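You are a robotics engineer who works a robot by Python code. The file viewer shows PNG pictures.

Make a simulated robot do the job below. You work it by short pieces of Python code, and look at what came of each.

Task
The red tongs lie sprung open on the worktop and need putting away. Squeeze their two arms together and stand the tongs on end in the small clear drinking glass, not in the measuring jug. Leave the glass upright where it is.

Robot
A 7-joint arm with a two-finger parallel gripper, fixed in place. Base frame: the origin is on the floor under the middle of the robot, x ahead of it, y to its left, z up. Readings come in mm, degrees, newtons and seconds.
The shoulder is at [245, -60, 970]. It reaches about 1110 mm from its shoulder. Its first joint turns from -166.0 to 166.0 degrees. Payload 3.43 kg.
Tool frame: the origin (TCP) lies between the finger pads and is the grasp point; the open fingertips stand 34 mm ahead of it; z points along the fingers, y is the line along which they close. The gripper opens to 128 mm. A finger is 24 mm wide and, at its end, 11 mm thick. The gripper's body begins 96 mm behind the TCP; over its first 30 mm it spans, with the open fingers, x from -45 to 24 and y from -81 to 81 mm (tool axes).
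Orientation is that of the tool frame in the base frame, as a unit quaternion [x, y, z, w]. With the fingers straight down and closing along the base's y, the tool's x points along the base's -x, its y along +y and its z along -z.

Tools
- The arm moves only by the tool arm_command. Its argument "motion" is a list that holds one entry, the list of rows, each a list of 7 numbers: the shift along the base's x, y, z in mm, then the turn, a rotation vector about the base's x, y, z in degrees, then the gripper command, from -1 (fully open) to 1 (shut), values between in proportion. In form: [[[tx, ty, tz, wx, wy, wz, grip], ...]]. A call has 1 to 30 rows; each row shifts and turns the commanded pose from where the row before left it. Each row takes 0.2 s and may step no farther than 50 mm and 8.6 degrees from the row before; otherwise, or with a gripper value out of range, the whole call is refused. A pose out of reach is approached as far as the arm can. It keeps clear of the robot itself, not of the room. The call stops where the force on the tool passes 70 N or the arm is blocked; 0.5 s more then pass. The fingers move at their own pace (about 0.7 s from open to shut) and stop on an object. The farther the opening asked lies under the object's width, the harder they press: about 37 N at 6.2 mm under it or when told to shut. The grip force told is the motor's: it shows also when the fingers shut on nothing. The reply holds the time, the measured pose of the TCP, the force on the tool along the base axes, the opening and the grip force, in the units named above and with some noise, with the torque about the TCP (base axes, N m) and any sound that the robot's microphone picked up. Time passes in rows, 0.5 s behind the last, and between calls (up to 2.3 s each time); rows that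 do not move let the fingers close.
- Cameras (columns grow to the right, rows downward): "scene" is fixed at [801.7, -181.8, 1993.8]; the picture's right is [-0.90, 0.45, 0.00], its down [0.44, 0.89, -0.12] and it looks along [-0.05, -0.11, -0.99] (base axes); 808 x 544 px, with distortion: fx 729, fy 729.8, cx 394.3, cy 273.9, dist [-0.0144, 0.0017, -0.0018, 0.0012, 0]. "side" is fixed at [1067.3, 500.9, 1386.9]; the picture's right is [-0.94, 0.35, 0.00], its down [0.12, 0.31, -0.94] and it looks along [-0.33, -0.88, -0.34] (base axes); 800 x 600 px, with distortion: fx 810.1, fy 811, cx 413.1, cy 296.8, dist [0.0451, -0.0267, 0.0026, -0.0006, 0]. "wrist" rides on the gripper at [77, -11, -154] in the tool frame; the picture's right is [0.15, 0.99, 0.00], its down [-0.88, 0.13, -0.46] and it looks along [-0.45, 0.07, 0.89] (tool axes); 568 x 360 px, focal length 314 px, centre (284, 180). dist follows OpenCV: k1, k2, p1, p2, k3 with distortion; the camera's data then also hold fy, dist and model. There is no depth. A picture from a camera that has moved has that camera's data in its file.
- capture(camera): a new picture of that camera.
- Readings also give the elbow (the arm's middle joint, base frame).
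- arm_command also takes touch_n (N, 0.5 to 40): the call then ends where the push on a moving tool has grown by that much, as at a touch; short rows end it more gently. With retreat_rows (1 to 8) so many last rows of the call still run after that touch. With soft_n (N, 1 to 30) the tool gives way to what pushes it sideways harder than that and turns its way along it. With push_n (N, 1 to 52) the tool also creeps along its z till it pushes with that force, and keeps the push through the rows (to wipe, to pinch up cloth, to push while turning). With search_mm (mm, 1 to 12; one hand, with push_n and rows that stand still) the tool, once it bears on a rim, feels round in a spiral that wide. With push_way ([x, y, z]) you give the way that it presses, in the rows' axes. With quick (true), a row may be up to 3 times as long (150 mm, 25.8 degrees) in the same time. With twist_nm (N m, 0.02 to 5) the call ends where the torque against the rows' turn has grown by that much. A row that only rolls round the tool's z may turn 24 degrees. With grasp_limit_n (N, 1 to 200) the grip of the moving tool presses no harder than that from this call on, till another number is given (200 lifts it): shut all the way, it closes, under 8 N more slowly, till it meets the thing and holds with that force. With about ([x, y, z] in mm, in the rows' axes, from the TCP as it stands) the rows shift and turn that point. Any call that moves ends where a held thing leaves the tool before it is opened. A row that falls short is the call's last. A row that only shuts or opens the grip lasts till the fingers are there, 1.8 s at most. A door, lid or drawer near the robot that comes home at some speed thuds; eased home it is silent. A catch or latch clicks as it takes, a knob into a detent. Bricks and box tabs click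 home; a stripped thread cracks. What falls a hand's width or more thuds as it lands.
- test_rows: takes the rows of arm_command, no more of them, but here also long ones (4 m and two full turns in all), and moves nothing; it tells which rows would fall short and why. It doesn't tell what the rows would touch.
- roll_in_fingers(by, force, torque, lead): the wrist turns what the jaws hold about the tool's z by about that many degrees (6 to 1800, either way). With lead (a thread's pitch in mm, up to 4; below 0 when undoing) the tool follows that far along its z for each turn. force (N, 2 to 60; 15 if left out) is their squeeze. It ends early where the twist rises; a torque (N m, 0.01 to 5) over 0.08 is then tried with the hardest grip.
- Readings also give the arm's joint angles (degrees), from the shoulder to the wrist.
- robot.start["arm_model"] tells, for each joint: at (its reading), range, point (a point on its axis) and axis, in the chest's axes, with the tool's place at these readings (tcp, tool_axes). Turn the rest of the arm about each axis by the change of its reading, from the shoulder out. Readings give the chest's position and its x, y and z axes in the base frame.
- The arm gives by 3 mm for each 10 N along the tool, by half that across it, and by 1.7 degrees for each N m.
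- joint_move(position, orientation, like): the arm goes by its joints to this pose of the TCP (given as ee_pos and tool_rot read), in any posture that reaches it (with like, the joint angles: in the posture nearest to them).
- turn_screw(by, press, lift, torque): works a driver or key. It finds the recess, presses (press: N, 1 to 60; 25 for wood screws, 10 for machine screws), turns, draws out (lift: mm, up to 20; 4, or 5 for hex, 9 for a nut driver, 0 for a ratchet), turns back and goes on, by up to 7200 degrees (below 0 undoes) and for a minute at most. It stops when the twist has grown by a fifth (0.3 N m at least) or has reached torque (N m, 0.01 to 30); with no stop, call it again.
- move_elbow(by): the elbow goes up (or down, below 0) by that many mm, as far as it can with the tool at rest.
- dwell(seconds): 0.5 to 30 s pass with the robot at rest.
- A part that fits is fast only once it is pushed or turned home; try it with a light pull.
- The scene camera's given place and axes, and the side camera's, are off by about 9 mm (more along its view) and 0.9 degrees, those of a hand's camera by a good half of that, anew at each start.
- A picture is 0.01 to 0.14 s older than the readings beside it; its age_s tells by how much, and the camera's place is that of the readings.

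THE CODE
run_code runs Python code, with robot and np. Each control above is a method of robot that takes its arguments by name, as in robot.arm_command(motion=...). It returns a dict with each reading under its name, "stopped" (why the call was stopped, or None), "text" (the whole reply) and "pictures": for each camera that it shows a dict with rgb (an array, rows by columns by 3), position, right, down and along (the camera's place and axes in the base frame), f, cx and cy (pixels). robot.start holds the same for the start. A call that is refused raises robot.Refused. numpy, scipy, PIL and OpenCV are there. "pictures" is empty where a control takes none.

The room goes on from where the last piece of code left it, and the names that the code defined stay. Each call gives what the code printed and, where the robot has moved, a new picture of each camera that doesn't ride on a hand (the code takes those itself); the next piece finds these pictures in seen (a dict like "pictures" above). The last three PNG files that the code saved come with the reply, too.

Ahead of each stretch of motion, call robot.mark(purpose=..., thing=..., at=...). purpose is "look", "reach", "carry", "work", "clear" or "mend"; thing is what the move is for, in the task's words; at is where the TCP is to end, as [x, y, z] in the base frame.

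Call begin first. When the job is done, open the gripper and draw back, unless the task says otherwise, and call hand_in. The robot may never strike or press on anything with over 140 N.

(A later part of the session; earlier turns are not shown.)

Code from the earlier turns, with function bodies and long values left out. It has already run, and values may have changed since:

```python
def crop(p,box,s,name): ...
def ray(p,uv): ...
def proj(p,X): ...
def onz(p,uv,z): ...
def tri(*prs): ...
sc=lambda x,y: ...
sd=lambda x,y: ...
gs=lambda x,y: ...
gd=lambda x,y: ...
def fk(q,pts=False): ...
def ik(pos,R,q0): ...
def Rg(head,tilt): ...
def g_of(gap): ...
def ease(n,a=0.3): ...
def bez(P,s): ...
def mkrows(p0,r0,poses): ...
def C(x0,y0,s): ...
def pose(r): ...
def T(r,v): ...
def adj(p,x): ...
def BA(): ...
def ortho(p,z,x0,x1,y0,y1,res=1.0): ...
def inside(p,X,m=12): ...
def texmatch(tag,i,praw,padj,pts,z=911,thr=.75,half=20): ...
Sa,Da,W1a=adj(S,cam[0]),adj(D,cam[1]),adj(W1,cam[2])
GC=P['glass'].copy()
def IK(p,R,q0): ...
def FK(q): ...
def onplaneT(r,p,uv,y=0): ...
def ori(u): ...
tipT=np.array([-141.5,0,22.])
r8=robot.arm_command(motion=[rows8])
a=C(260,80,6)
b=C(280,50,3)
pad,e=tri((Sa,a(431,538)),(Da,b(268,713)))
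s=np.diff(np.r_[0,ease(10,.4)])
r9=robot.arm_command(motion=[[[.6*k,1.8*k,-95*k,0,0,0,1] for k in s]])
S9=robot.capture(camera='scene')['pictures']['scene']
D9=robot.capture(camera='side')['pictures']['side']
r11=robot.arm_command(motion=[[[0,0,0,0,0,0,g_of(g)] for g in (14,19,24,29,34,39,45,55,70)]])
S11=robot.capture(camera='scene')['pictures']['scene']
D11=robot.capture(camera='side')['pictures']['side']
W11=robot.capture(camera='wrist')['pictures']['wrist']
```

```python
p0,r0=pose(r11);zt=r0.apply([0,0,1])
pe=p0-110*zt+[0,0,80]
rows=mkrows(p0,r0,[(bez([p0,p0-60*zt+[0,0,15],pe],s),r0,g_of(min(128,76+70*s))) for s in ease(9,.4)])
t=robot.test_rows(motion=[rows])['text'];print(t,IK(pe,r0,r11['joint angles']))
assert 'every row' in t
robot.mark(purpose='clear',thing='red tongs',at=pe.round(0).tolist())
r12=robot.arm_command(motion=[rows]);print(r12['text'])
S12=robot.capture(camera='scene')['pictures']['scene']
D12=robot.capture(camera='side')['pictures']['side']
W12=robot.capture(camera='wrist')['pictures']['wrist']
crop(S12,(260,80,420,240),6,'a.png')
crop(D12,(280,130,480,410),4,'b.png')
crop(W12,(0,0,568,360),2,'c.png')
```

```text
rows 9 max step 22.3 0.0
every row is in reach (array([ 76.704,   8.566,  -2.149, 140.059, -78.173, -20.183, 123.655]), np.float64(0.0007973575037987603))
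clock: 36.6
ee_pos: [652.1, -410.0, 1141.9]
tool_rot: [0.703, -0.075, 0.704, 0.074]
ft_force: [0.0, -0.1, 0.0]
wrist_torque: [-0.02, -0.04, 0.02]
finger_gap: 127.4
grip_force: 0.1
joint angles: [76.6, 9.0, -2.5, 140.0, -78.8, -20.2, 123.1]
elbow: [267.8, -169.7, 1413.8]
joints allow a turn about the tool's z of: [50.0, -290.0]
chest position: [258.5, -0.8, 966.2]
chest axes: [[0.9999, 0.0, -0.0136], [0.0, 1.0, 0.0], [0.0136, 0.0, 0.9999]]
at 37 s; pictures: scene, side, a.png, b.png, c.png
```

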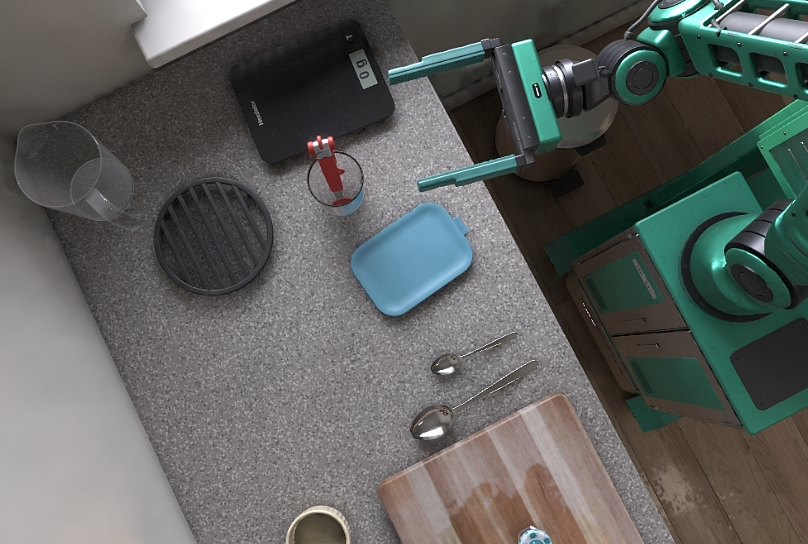

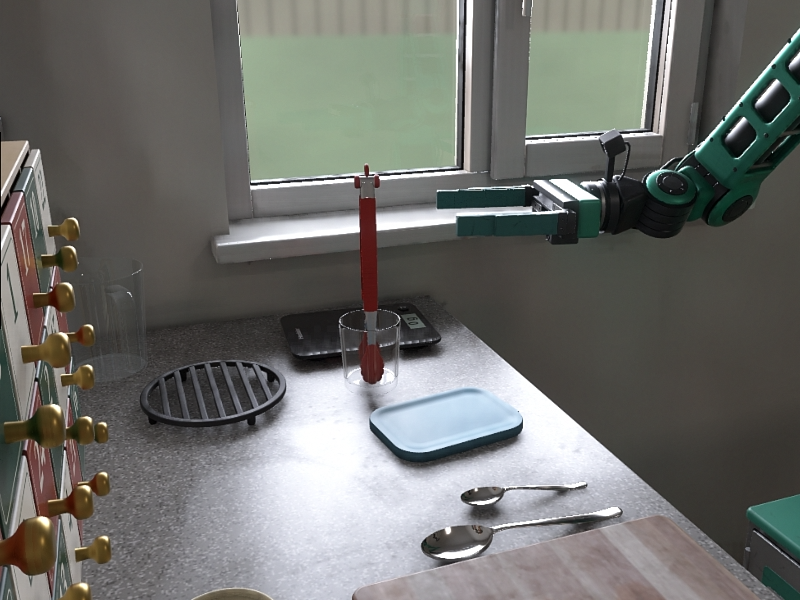

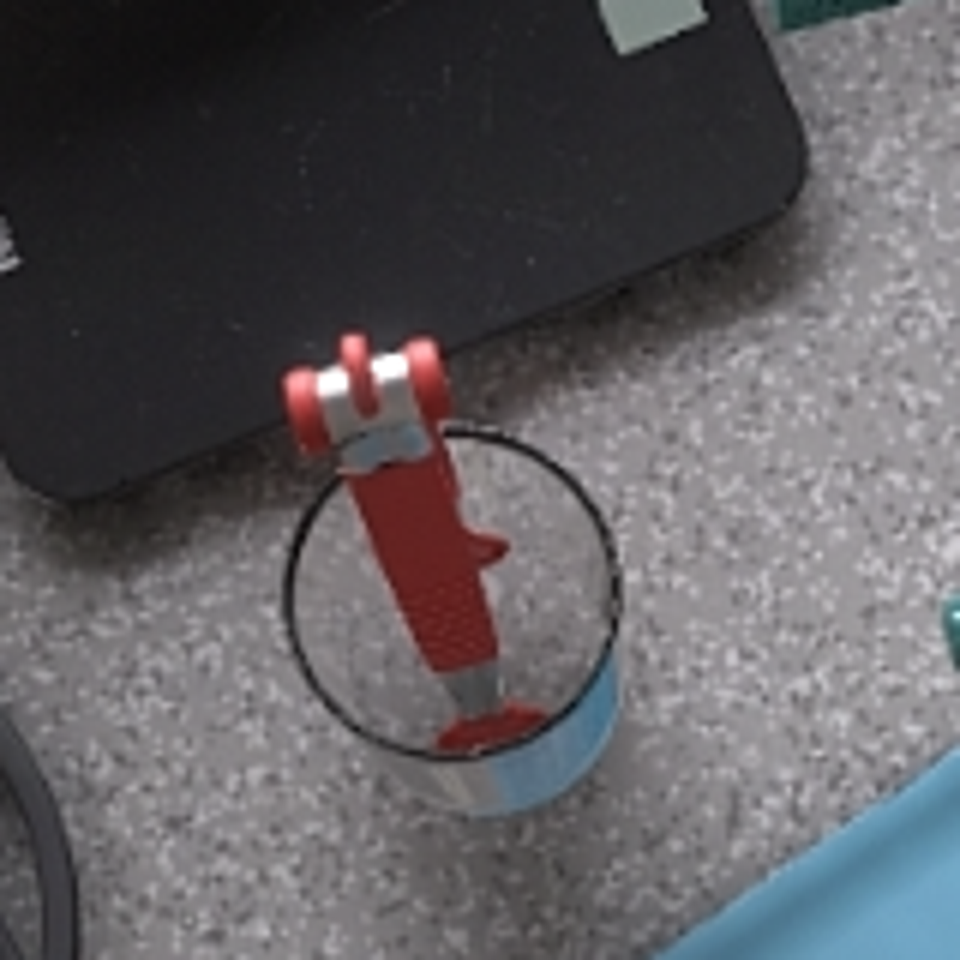

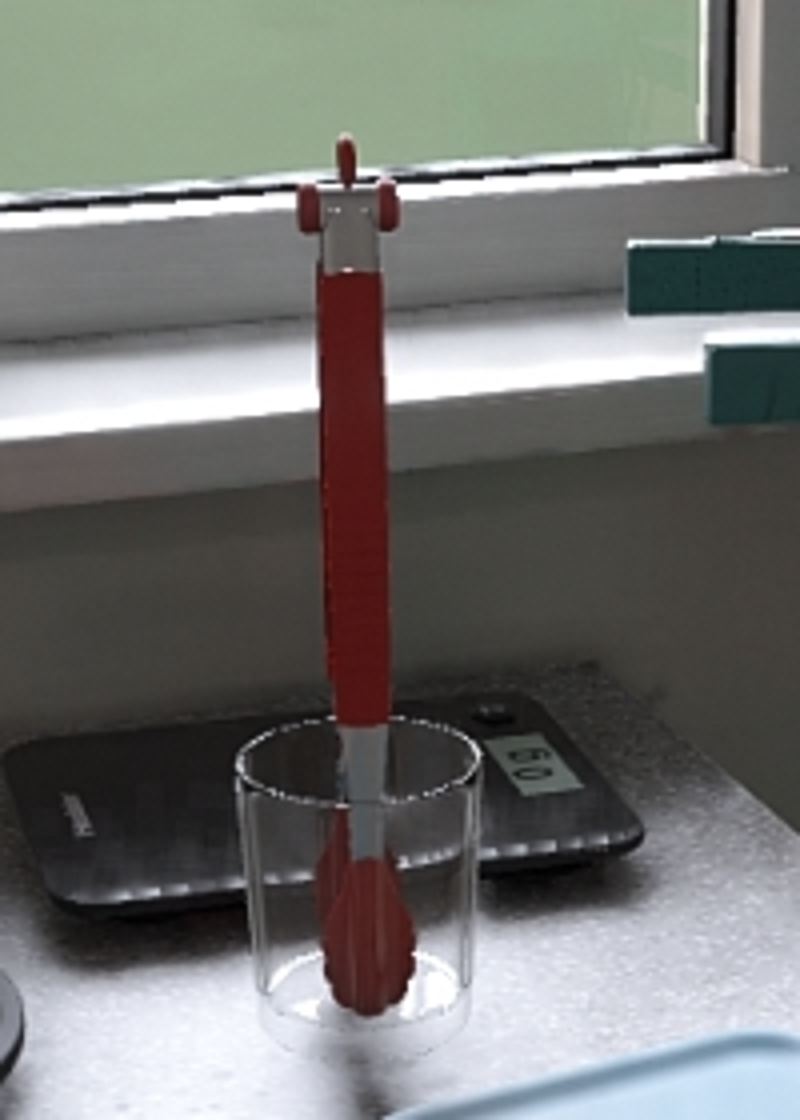

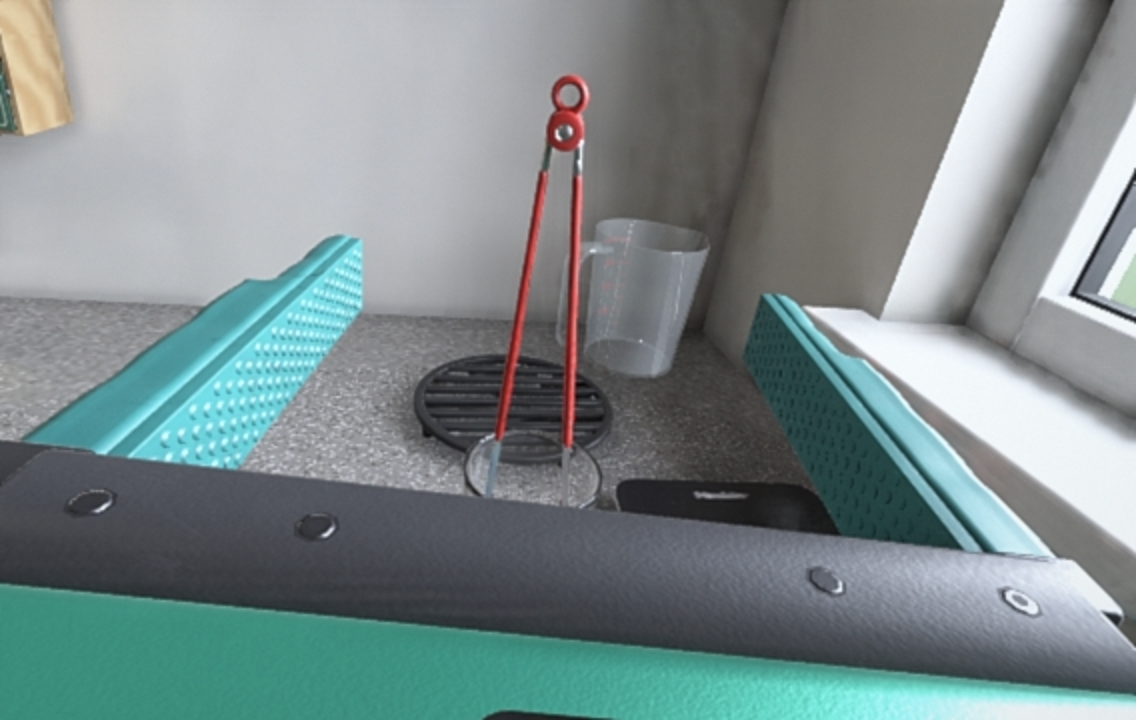

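Request:
hand_in()

```text
Handed in.
```

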